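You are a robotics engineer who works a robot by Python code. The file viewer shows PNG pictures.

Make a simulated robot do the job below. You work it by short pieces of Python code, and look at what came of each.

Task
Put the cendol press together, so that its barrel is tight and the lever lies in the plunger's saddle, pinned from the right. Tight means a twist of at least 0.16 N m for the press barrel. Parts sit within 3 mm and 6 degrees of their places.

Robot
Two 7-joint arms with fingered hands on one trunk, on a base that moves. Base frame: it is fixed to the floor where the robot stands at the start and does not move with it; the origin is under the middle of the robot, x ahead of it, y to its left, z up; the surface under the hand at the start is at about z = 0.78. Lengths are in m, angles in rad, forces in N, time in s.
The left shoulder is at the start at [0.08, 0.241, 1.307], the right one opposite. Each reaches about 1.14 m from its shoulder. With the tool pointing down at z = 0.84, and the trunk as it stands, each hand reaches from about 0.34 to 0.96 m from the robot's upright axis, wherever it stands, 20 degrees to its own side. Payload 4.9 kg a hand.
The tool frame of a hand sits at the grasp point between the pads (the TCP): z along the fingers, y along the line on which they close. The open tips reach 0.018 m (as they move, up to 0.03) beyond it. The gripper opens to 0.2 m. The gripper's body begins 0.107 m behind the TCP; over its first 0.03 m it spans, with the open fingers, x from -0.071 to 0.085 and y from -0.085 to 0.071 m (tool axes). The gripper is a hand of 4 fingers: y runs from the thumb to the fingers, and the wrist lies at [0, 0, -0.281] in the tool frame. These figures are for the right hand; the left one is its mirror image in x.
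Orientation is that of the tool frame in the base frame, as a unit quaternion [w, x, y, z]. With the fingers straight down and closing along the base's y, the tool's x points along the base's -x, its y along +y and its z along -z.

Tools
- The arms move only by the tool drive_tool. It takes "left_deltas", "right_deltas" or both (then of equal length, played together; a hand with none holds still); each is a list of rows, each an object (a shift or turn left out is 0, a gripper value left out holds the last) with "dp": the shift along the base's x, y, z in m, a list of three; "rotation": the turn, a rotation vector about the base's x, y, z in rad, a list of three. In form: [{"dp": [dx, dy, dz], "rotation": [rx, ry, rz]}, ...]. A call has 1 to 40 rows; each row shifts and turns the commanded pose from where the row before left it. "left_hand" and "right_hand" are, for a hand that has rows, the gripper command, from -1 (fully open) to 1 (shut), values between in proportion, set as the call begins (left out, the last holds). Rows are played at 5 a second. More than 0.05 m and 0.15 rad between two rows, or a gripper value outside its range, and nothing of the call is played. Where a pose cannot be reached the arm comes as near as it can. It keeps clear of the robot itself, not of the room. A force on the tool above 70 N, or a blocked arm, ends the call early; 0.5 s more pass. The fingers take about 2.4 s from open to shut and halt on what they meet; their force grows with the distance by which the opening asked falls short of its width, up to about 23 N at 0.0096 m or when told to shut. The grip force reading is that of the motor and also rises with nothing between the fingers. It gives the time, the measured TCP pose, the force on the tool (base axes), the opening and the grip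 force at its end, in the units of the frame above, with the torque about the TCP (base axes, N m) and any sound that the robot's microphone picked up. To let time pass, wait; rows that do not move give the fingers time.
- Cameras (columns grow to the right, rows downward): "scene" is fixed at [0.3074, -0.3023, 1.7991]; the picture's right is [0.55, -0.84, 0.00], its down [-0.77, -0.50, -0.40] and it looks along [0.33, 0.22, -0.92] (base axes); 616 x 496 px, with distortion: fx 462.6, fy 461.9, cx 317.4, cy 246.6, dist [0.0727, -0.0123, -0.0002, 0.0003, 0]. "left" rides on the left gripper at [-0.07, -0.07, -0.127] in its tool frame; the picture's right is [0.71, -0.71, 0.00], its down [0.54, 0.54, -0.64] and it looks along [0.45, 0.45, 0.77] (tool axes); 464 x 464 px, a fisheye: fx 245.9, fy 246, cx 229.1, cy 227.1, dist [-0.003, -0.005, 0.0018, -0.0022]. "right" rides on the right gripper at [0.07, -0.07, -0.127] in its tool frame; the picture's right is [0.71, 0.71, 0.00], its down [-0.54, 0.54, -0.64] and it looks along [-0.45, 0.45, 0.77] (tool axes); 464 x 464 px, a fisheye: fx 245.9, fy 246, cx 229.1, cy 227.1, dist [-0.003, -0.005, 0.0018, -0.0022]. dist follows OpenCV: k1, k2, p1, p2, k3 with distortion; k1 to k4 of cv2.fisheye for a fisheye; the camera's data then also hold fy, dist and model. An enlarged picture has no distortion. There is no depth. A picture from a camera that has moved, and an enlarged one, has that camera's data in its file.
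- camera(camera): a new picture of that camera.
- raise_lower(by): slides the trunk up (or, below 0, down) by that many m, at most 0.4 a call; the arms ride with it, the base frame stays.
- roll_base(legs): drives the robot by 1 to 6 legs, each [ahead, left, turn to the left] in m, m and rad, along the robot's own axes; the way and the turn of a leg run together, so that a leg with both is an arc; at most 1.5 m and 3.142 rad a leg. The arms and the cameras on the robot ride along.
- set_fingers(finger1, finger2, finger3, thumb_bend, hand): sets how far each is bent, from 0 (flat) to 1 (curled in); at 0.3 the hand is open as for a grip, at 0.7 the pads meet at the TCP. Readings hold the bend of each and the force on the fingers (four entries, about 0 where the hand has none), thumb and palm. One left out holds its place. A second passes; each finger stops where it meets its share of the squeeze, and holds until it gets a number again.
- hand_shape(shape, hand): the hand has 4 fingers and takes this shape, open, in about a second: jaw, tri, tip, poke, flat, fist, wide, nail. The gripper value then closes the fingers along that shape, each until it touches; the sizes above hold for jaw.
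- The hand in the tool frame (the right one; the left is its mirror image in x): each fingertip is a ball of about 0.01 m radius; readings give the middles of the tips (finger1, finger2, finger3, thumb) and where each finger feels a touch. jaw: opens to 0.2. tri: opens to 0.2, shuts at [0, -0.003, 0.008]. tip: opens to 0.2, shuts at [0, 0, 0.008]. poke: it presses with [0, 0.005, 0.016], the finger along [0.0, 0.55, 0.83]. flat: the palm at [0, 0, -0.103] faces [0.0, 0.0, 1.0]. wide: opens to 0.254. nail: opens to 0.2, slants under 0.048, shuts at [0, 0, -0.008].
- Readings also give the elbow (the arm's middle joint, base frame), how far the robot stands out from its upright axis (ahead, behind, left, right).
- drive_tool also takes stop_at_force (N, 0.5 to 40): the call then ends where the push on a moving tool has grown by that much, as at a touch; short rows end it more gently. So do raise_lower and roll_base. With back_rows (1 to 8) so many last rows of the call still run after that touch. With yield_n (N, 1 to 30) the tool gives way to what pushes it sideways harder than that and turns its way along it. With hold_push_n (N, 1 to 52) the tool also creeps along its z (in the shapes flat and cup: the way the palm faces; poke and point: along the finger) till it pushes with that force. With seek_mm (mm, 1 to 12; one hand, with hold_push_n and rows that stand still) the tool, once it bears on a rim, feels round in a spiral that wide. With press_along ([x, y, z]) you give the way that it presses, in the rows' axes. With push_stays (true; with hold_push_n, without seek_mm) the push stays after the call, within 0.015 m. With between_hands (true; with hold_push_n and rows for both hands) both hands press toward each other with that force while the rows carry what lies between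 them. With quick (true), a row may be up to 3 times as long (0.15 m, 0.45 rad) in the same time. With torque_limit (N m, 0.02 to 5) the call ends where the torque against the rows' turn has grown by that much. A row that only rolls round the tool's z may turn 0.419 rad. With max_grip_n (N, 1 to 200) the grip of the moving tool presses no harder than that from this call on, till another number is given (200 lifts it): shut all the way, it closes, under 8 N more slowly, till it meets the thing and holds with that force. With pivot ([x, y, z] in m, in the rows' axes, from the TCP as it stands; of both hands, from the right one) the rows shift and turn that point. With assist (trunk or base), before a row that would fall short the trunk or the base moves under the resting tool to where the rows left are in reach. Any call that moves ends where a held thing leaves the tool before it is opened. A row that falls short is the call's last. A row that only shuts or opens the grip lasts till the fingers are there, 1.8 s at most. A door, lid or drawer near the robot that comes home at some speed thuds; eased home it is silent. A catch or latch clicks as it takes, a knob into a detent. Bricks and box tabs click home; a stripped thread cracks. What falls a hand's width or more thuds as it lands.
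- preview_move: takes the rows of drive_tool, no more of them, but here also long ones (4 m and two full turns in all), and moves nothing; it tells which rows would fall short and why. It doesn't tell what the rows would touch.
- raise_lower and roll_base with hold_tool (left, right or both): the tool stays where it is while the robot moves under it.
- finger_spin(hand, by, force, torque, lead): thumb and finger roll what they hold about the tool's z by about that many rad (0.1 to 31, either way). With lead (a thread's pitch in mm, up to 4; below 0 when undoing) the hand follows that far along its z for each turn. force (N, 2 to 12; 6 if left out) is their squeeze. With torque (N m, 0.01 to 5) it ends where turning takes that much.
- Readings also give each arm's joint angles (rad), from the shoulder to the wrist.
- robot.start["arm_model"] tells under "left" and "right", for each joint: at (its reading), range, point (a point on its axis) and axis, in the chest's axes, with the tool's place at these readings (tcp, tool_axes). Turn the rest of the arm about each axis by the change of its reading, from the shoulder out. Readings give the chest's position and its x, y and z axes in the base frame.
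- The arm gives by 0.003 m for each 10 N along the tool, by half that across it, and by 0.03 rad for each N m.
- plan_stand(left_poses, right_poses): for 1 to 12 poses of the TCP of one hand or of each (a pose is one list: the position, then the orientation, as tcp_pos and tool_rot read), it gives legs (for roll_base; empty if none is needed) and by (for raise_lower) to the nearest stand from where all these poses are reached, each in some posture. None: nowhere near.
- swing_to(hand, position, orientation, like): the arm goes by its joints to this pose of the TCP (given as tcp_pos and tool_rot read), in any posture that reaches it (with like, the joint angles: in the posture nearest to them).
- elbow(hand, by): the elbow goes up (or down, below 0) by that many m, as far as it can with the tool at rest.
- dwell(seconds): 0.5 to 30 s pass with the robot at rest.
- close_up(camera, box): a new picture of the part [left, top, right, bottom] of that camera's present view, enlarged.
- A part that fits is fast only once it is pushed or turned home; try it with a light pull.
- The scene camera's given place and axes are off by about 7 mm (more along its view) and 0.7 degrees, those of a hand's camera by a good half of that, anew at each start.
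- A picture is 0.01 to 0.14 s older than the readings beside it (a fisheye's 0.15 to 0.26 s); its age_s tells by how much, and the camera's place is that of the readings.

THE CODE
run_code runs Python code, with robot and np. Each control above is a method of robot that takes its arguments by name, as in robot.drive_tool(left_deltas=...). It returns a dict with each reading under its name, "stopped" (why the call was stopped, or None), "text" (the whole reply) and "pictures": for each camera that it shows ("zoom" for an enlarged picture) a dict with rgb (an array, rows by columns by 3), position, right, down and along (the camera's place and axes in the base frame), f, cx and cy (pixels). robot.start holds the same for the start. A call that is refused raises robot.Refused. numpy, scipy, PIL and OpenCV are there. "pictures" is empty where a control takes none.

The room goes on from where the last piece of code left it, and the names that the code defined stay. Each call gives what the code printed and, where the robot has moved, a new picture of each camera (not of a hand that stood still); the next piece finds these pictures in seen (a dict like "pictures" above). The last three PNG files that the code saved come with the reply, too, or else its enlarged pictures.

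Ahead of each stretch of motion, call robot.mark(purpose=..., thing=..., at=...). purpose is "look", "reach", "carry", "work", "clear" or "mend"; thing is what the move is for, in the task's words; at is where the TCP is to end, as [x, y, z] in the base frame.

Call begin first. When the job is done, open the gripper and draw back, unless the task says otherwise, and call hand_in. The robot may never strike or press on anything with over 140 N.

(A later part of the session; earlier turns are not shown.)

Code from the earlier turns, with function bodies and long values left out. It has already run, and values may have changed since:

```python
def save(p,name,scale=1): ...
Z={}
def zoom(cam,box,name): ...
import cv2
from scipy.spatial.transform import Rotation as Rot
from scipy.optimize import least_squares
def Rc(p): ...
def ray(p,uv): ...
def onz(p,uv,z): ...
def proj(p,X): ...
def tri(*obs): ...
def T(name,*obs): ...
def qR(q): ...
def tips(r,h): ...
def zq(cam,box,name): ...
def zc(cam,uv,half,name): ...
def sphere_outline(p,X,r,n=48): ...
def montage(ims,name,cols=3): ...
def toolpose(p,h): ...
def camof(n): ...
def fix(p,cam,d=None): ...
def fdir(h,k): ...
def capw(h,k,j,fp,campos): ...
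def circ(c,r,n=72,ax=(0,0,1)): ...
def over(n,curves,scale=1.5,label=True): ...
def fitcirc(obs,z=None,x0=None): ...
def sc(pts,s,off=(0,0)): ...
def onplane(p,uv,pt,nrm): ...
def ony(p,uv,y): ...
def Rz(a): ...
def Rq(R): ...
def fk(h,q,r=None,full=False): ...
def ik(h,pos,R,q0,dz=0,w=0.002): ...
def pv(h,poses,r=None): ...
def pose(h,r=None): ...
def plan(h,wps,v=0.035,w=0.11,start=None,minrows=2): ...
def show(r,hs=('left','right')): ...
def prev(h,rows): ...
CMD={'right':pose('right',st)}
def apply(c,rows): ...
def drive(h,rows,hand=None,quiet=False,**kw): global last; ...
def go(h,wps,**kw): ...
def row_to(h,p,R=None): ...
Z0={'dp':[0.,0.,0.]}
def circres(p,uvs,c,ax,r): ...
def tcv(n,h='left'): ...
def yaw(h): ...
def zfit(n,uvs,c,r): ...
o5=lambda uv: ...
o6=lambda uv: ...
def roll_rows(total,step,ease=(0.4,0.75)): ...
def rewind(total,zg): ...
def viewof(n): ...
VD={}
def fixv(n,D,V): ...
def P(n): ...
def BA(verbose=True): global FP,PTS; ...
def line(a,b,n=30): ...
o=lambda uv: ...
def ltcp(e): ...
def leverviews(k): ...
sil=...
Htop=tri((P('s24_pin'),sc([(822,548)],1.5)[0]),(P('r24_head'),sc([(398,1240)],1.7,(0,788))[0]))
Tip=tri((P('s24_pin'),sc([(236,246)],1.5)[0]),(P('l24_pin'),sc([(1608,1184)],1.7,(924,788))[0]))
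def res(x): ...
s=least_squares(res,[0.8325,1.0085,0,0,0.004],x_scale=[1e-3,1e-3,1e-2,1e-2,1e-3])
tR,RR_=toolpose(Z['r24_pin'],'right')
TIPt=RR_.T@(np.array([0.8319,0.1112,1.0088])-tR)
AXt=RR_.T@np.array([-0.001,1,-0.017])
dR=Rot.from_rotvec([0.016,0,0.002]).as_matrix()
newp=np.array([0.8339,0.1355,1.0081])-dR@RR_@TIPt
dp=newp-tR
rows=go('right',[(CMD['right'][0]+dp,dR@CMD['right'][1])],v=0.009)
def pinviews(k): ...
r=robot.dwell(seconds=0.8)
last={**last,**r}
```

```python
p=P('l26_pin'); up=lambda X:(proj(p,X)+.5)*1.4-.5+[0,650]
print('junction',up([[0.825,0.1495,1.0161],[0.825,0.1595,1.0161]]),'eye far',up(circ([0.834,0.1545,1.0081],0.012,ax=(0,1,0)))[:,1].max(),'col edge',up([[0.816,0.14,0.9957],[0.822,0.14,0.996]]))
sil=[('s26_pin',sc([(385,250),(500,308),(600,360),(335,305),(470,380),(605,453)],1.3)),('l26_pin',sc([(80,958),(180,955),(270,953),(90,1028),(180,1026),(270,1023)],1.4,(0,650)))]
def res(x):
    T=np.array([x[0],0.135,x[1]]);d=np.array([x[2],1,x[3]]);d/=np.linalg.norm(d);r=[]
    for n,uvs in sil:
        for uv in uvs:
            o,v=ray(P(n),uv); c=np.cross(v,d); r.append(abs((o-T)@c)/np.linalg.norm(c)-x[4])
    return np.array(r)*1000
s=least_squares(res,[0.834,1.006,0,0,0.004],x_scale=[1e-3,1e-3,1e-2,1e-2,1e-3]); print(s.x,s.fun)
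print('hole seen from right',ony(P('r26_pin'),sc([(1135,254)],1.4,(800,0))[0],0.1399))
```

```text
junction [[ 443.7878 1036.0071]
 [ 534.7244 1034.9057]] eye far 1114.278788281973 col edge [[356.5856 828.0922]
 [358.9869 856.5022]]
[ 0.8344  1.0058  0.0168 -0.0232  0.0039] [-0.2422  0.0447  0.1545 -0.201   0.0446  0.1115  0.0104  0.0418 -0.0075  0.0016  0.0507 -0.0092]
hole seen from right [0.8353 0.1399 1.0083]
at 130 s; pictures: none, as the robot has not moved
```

```python
rows=[{'dp':[0,0.002,0.0014],'rotation':[0.008,0,0.002]},{'dp':[0,0.002,0]}]+[{'dp':[-0.00001,0.004,0]}]*10+[{'dp':[0,0.002,0]}]*4
r=drive('right',rows,stop_at_force=8)
print(r['text'][-700:]); print('left',r['left_contact_force'],r['left_moment'])
pinviews(27)
```

```text
t 134.3 stopped stopped in row 16 (right hand): the force on the tool changed by as much as was asked; the commanded pose now lies on the row's line, as far along as the tool got
right {'tcp_pos': [0.8349, 0.1212, 1.0061], 'tool_rot': [-0.002, -0.002, 0.7, 0.714], 'contact_force': [-0.2, -2.7, -0.4], 'moment': [-0.06, 0.03, -0.01], 'grip_width': 0.013, 'grasp_force': 13.4, 'shape': 'jaw', 'bend': [0.68, 0.67, 0.68, 0.68], 'finger forces': [12.1, 14.9, 13.2, 0.0, 17.2, 0.0], 'fingertips': [[0.0164, 0.0001, 0.0067], [-0.0002, 0.0153, 0.0077], [-0.0162, -0.0004, 0.0085], [0.0, -0.0153, 0.0076]], 'touch': [[0.0089, -0.0001, 0.0074], [0.0006, 0.0098, 0.0087], [-0.009, 0.0009, 0.0079], [-0.0003, -0.0103, 0.0102]], 'joint angles': [0.258, 0.902, -0.92, 0.897, 2.274, -1.164, -1.606]}
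{"right joints allow a turn about the tool's z of": [4.712, -1.396], 'chest position': [0.0074, 0.0019, 1.3018], 'stopped in row 16 (right hand)': "the force on the tool changed by as much as was asked; the commanded pose now lies on the row's line, as far along as the tool got"}
meas-cmd mm [0. 0. 0.] rot [0. 0. 0.]
0.0089, -0.0001, 0.0074], [0.0006, 0.0098, 0.0087], [-0.009, 0.0009, 0.0079], [-0.0003, -0.0103, 0.0102]]
right_joint angles: [0.258, 0.902, -0.92, 0.897, 2.274, -1.164, -1.606]
right_elbow: [0.4416, -0.3018, 1.0445]
right joints allow a turn about the tool's z of: [4.712, -1.396]
trunk travel left (down, up): [-0.321, 0.519]
robot x, y, heading: [0.0015, 0.0003, 0.003]
stands out: [0.907, 0.3, 0.585, 0.393]
chest position: [0.0074, 0.0019, 1.3018]
chest axes: [[1.0, 0.0001, -0.0058], [-0.0001, 1.0, -0.0004], [0.0058, 0.0004, 1.0]]
stopped in row 16 (right hand): the force on the tool changed by as much as was asked; the commanded pose now lies on the row's line, as far along as the tool got
left [0.4, 0.2, -2.1] [0.01, 0.06, 0.0]
tip by model [0.8343 0.1812 1.0082] [-0.0063  1.0001  0.0099]
at 134 s; pictures: scene, right, pin27.png
```

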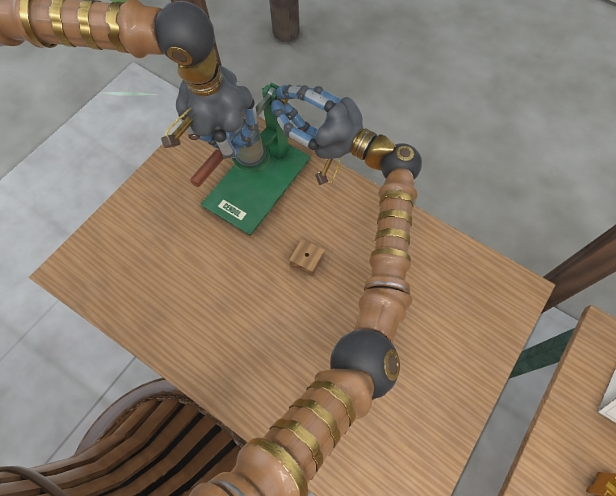

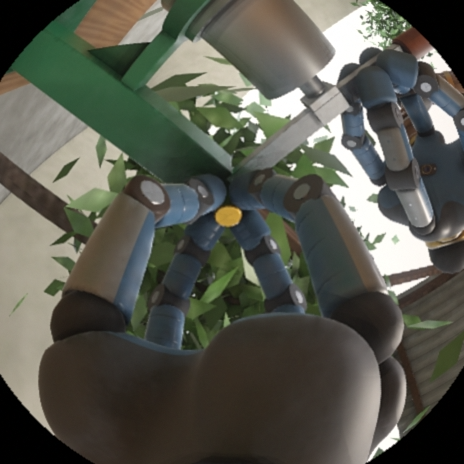

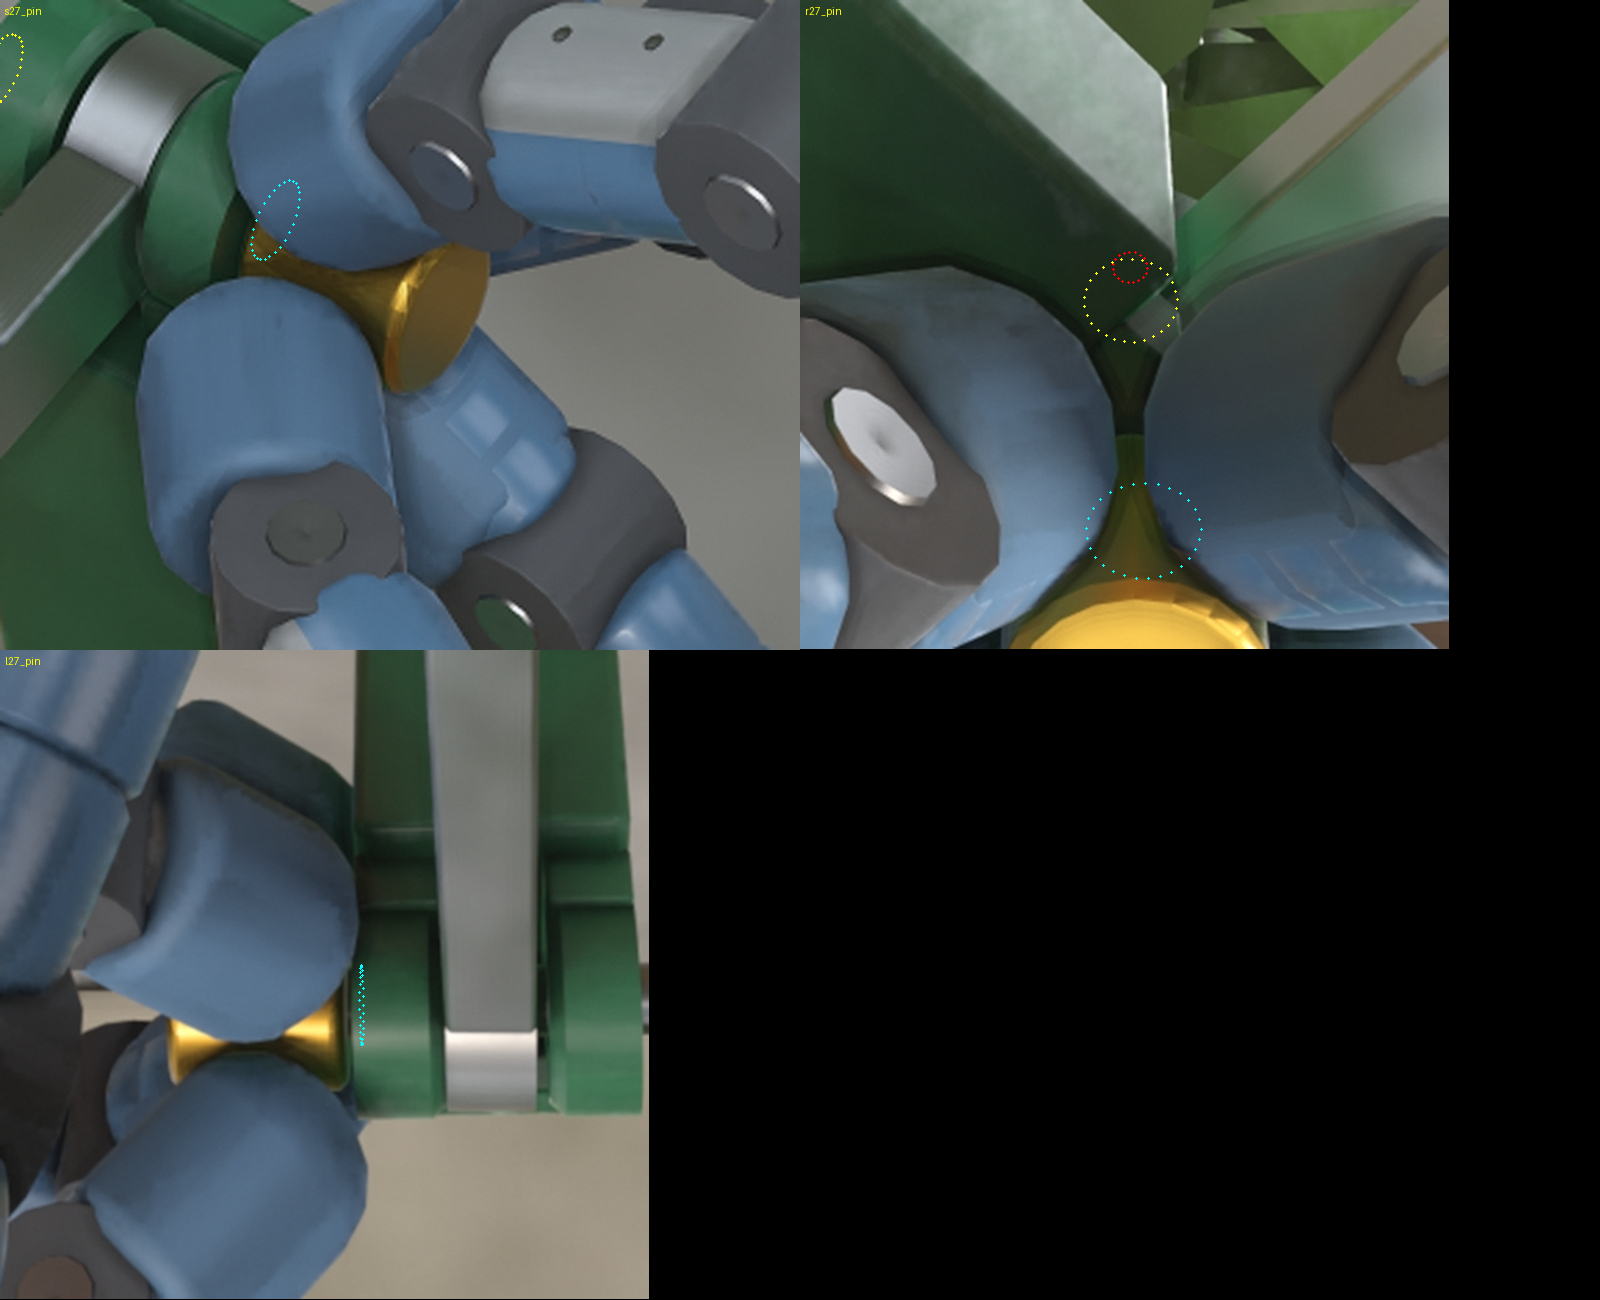

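```python
r=drive('right',[{'dp':[0,0.0015,0]}]*4+[Z0,Z0],stop_at_force=15)
print([l for l in r['text'].split('\n') if 'sound' in l or 'click' in l or 'hear' in l]); print('left',r['left_contact_force'],r['left_moment'])
zc('left',(232,308),30,'l28_pin'); zc('scene',(232,210),25,'s28_label'); zc('scene',(274,98),18,'s28_pin')
print('label shift px',cv2.phaseCorrelate(Z['s10_label']['rgb'].astype(np.float32).mean(2),Z['s28_label']['rgb'].astype(np.float32).mean(2)))
montage([over('l28_pin',[],1.8),over('s28_pin',[circ(PTS['holeR'],0.0043,ax=(0,1,0),n=30),np.array([PTS['bsLtf']])],1.5)],'k.png',2)
```

```text
t 136.0 stopped None
right {'tcp_pos': [0.835, 0.1216, 1.0059], 'tool_rot': [-0.002, -0.002, 0.702, 0.713], 'contact_force': [-1.6, -11.8, -1.8], 'mean force': [-1.82, -11.54, -1.68], 'moment': [-0.23, 0.02, 0.05], 'grip_width': 0.0133, 'grasp_force': 14.1, 'shape': 'jaw', 'bend': [0.68, 0.67, 0.68, 0.68], 'finger forces': [12.3, 16.3, 13.3, 0.0, 28.7, 0.0], 'fingertips': [[0.0164, 0.0001, 0.0067], [0.0, 0.0172, 0.0081], [-0.0162, -0.0004, 0.0085], [0.0, -0.0153, 0.0076]], 'touch': [[0.0093, -0.0005, 0.0077], [0.0001, 0.0103, 0.0078], [-0.0095, 0.0009, 0.0074], [-0.0004, -0.0123, 0.0128]], 'joint angles': [0.257, 0.902, -0.92, 0.899, 2.269, -1.161, -1.599]}
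{"right joints allow a turn about the tool's z of": [4.712, -1.396], 'chest position': [0.0073, -0.0011, 1.3027]}
meas-cmd mm [ 0.1 -5.6 -0.2] rot [-0.0043 -0.     -0.    ]
[]
left [-0.4, 0.3, -2.3] [-0.01, 0.06, 0.08]
label shift px ((0.48908638910575064, 0.0015716412138999658), 0.98167433515625)
at 136 s; pictures: scene, k.png
```

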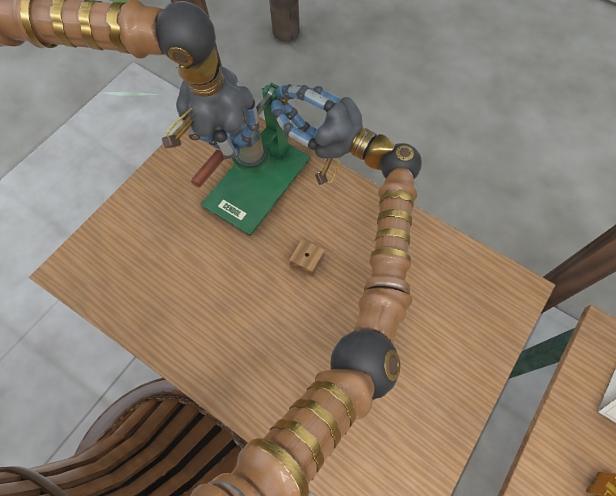

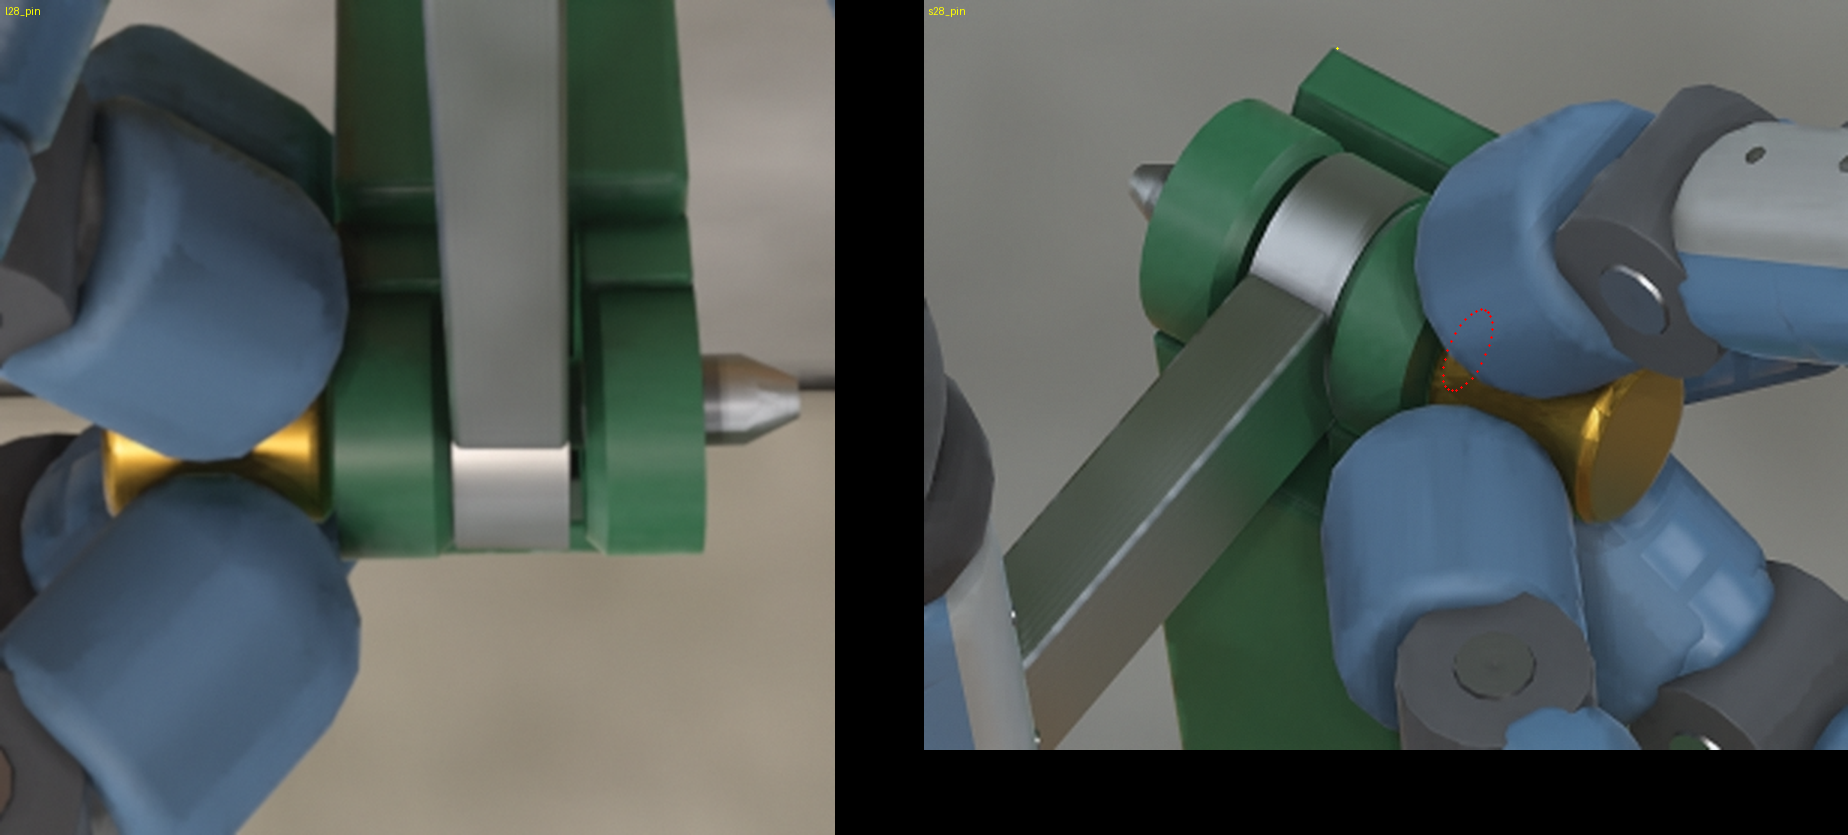

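```python
r=drive('right',[{'dp':[0,-0.003,0]},{'dp':[0,-0.003,0]},{'dp':[0,-0.0035,0]},Z0],hand=0.75)
r=drive('right',[Z0]*3,hand=1.0,max_grip_n=14,quiet=True); print(r['right_tcp_pos'],r['right_finger forces'],r['right_touch'] if 'right_touch' in r else None,r['right_contact_force'])
if r['stopped'] is None and min(np.array(r['right_finger forces'])[[0,1,2,4]])>2:
    r=drive('right',[{'dp':[0,0.0015,0]}]*5+[Z0,Z0],stop_at_force=15)
    zc('left',(232,308),30,'l29_pin'); zc('scene',(274,98),18,'s29_pin')
    montage([over('l29_pin',[],1.8),over('s29_pin',[],1.5)],'m.png',2)
```

```text
t 137.3 stopped None
right {'tcp_pos': [0.8332, 0.1192, 1.0064], 'tool_rot': [-0.002, -0.003, 0.7, 0.714], 'contact_force': [-0.9, 0.4, -0.3], 'moment': [0.02, -0.01, -0.02], 'grip_width': 0.0258, 'grasp_force': 0.1, 'shape': 'jaw', 'bend': [0.66, 0.65, 0.65, 0.65], 'finger forces': [0.0, 0.0, 0.0, 0.1, 0.1, 0.0], 'fingertips': [[0.0204, -0.0003, 0.0075], [-0.0005, 0.0222, 0.0083], [-0.0217, 0.0002, 0.0077], [0.0002, -0.0214, 0.0082]], 'joint angles': [0.262, 0.895, -0.915, 0.904, 2.267, -1.168, -1.6]}
{"right joints allow a turn about the tool's z of": [4.712, -1.396], 'chest position': [0.0071, 0.0016, 1.3028]}
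meas-cmd mm [-1.7  1.5  0.3] rot [ 0.     -0.0014  0.0014]
[0.8335, 0.1192, 1.0067] [8.4, 9.0, 9.3, 0.0, 7.8, 0.0] [[0.0077, -0.0014, 0.0083], [0.0014, 0.0094, 0.0078], [-0.0103, 0.0002, 0.0085], [-0.0009, -0.0094, 0.0075]] [0.8, 0.6, 0.6]
t 140.7 stopped None
right {'tcp_pos': [0.8355, 0.1215, 1.0065], 'tool_rot': [-0.002, -0.003, 0.699, 0.715], 'contact_force': [-3.3, -8.6, 0.2], 'mean force': [-2.77, -8.72, 0.5], 'moment': [0.01, -0.01, 0.01], 'grip_width': 0.0159, 'grasp_force': 13.8, 'shape': 'jaw', 'bend': [0.68, 0.68, 0.68, 0.66], 'finger forces': [14.1, 13.9, 13.8, 0.1, 12.6, 0.0], 'fingertips': [[0.015, -0.0007, 0.0073], [-0.0001, 0.0154, 0.008], [-0.0164, 0.0001, 0.0079], [0.0006, -0.0156, 0.0073]], 'touch': [[0.0086, 0.0004, 0.0068], [0.0005, 0.0093, 0.0082], [-0.0097, 0.001, 0.0088], [-0.0009, -0.0085, 0.0068]], 'joint angles': [0.251, 0.901, -0.908, 0.892, 2.267, -1.169, -1.604]}
{"right joints allow a turn about the tool's z of": [4.712, -1.396], 'chest position': [0.008, -0.0003, 1.3023]}
meas-cmd mm [ 0.6 -3.7  0.4] rot [ 0.0028 -0.0014  0.0014]
at 141 s; pictures: scene, m.png
```

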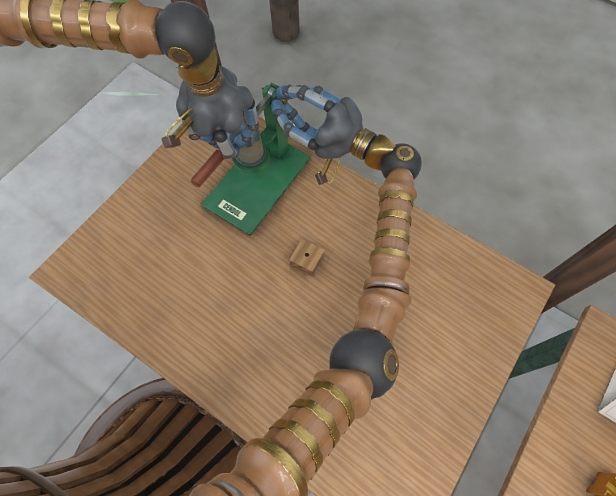

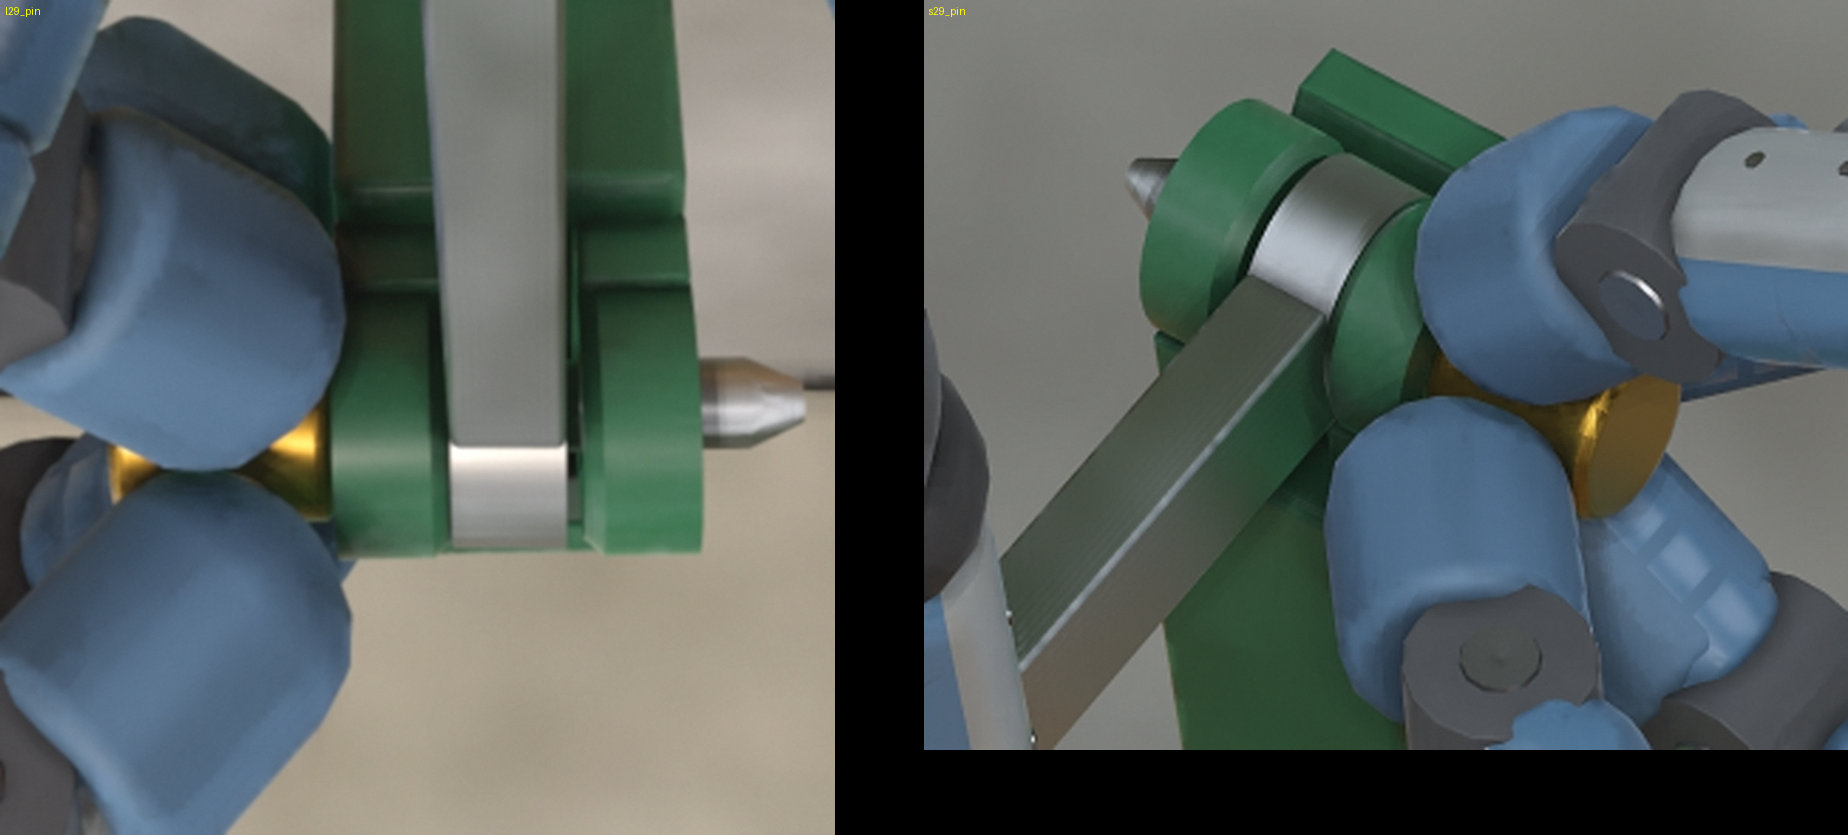

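```python
robot.mark(purpose='clear',thing='pin',at=[0.81,-0.03,1.03])
rows=[{'dp':[0,-0.0015,0]},{'dp':[0,-0.002,0]}]
s1=apply(CMD['right'],rows)
rows+=plan('right',[(s1[0]+[0,-0.04,0],None),([0.81,-0.03,1.03],None)],start=s1,v=0.03)
r=drive('right',rows,hand=0.4)
if r['stopped'] is None:
    robot.mark(purpose='clear',thing='lever',at=[0.60,0.22,1.11])
    p0=CMD['left'][0]
    rows=[Z0,Z0]+go('left',[(p0+[-0.002,0,0.045],None),([0.60,0.22,1.11],None)],v=0.028)
    print(prev('left',rows))
    r=drive('left',rows,hand=0.5)
```

```text
t 143.2 stopped None
right {'tcp_pos': [0.8086, -0.0293, 1.0321], 'tool_rot': [-0.001, -0.003, 0.7, 0.714], 'contact_force': [0.8, -0.9, 0.4], 'moment': [0.0, 0.0, 0.02], 'grip_width': 0.0593, 'grasp_force': 0.1, 'shape': 'jaw', 'bend': [0.58, 0.58, 0.58, 0.58], 'finger forces': [0.1, 0.0, 0.1, 0.1, 0.1, 0.1], 'fingertips': [[0.0399, 0.0002, 0.0088], [-0.0006, 0.0394, 0.0091], [-0.0406, -0.0004, 0.008], [0.0, -0.0401, 0.0078]], 'joint angles': [0.541, 0.85, -0.941, 1.093, 2.224, -1.312, -1.492]}
{"right joints allow a turn about the tool's z of": [4.712, -1.571], 'chest position': [0.0083, 0.0002, 1.3027]}
meas-cmd mm [-1.4  0.7  2.1] rot [ 0.     -0.0028 -0.    ]
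every row is in reach
t 146.9 stopped None
left {'tcp_pos': [0.6012, 0.2192, 1.1097], 'tool_rot': [0.016, 0.931, 0.363, 0.048], 'contact_force': [0.6, 0.5, 0.1], 'moment': [-0.01, 0.01, 0.01], 'grip_width': 0.0522, 'grasp_force': 0.1, 'shape': 'jaw', 'bend': [0.6, 0.6, 0.6, 0.6], 'finger forces': [0.0, 0.0, 0.0, 0.0, 0.0, 0.0], 'fingertips': [[-0.0347, 0.0003, 0.0078], [0.0001, 0.0352, 0.0082], [0.0354, 0.0001, 0.0076], [-0.0002, -0.0358, 0.008]], 'joint angles': [0.946, 1.602, -1.386, 2.117, 1.595, -1.676, 0.344]}
{"left joints allow a turn about the tool's z of": [3.316, -2.618], 'chest position': [0.0056, 0.0016, 1.306]}
meas-cmd mm [ 1.2 -0.8 -0.3] rot [ 0.0029 -0.003  -0.0042]
at 147 s; pictures: scene, right, left
```

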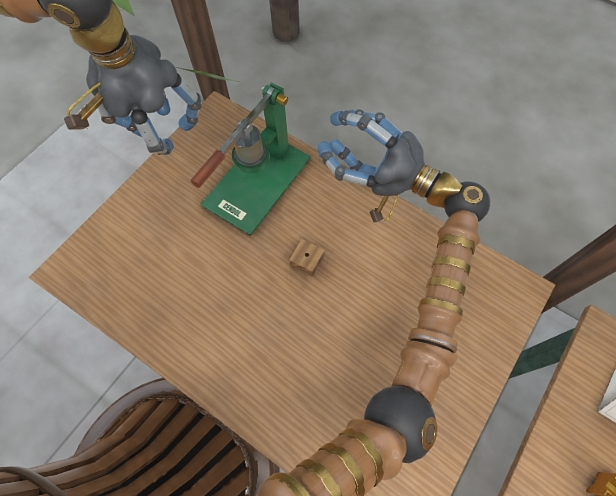

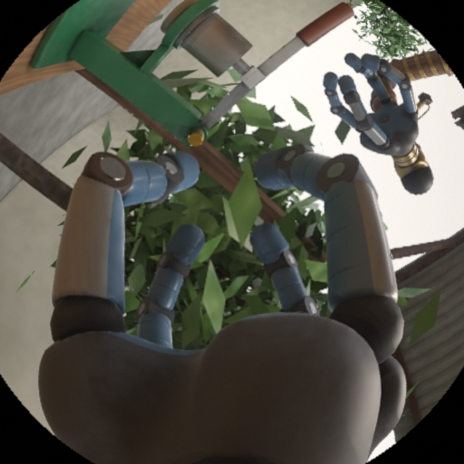

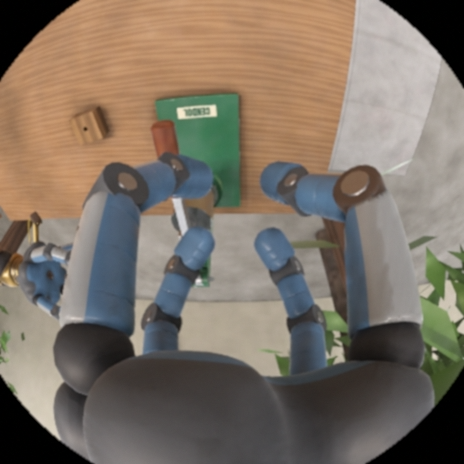

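```python
zc('scene',(274,98),18,'s30_pin'); zc('scene',(248,143),30,'s30_sad'); zc('right',(250,76),26,'r30_sad'); zc('right',(195,30),30,'r30_fl'); zc('scene',(307,255),27,'s30_blk'); zc('left',(200,275),18,'l30_pin')
montage([over('s30_pin',[circ(PTS['holeR']-[0,0.020,0],0.009,ax=(0,1,0),n=30)],1.2),over('s30_sad',[],1.2),over('s30_blk',[np.array([PTS[k] for k in['blkA','blkB','blkC','blkD']])],1.2),over('r30_sad',[],1.3),over('r30_fl',[],1.3),over('l30_pin',[],1.3)],'final.png',3)
```

```text
at 147 s; pictures: none, as the robot has not moved
```

View /workdir/runs/start0/final.png

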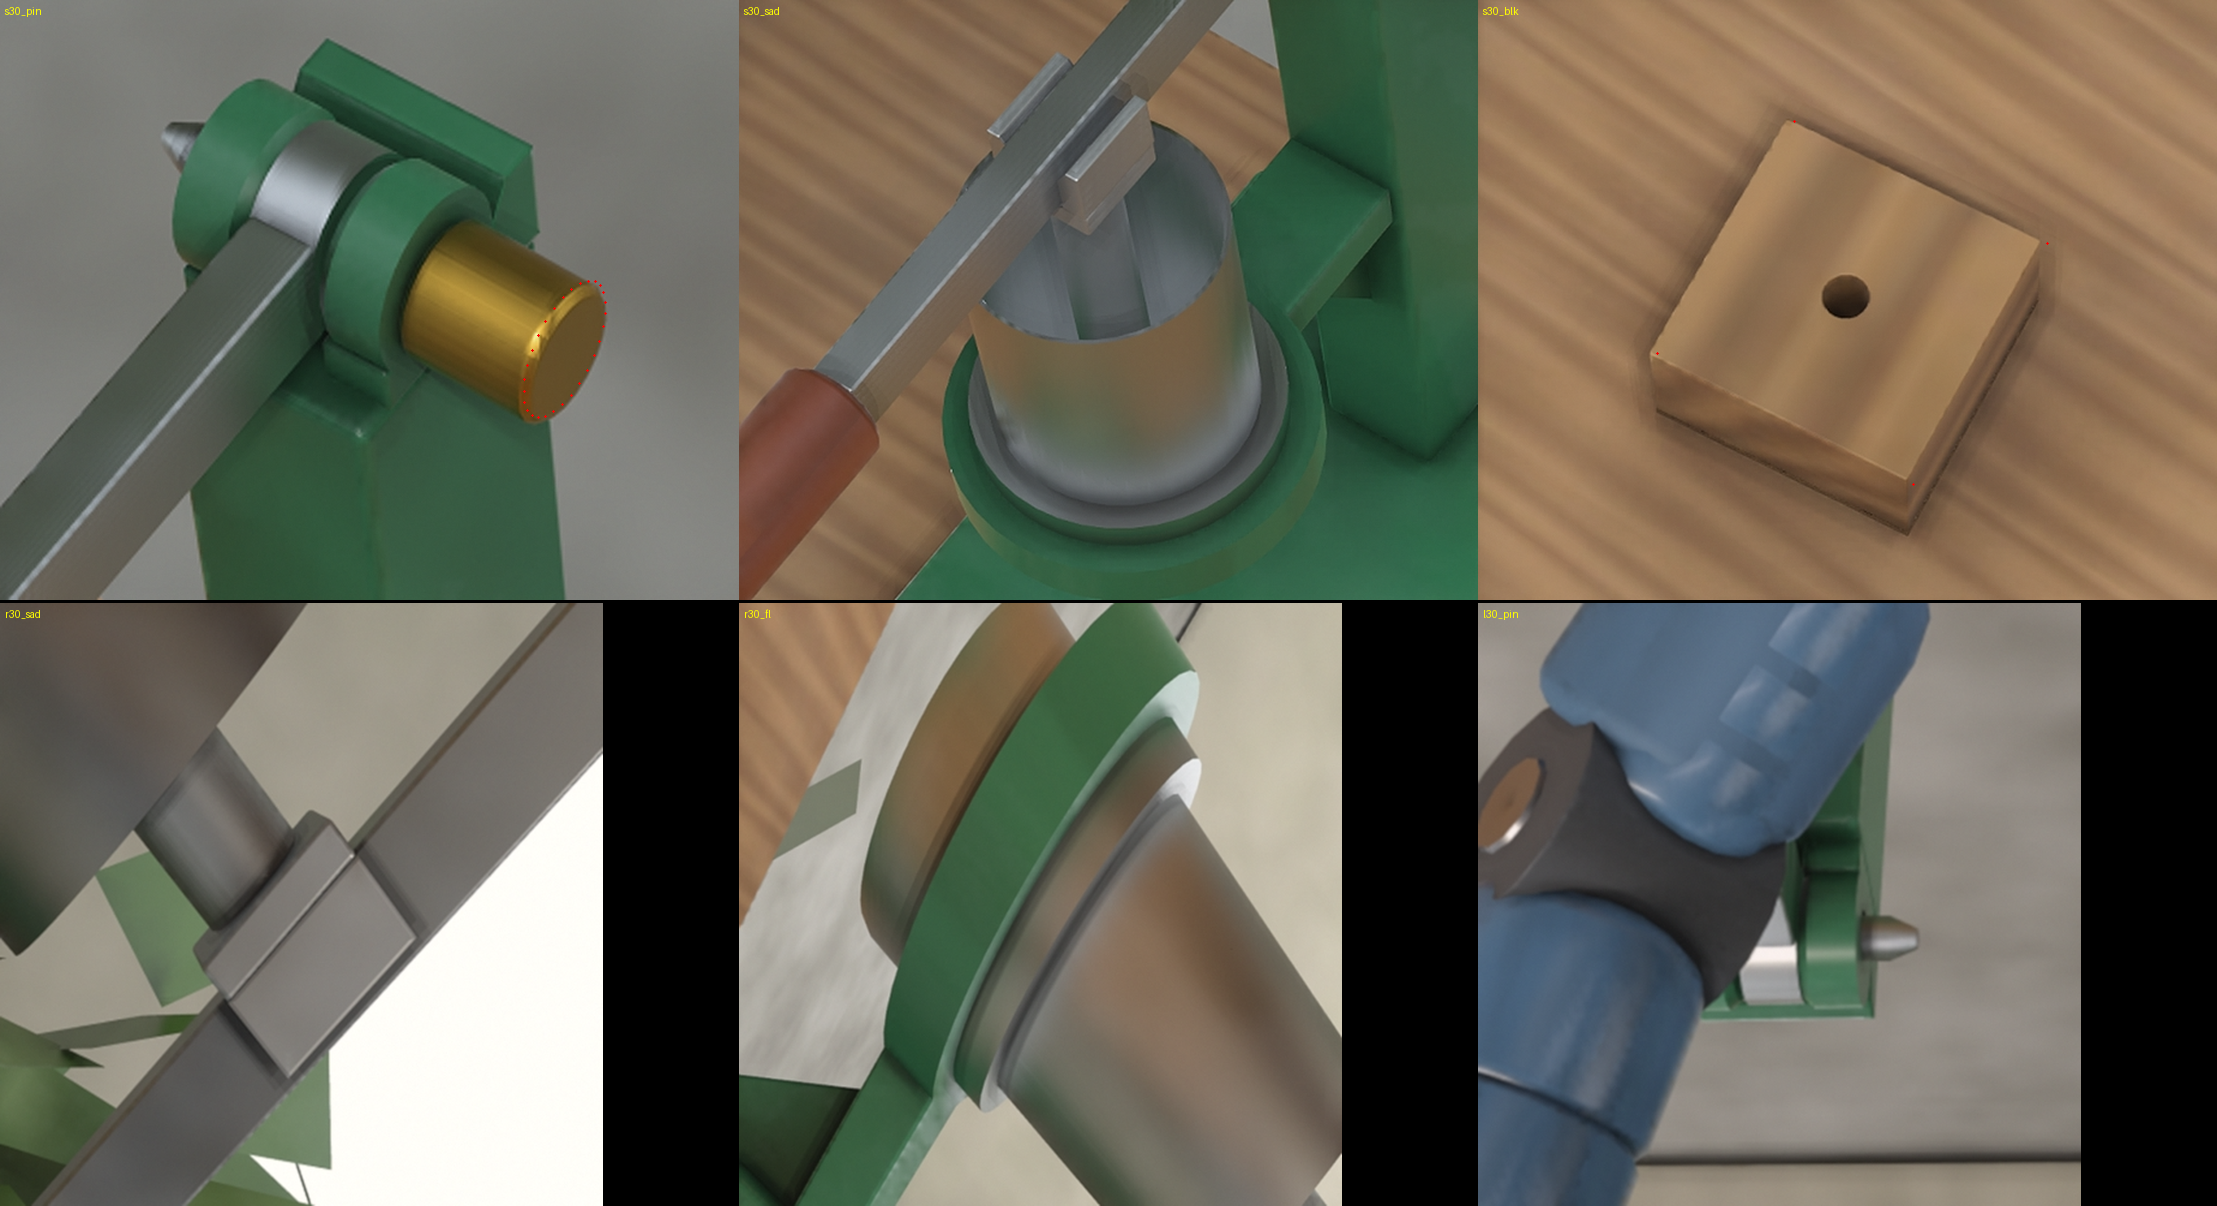

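Request:
hand_in()

```text
Handed in.
```

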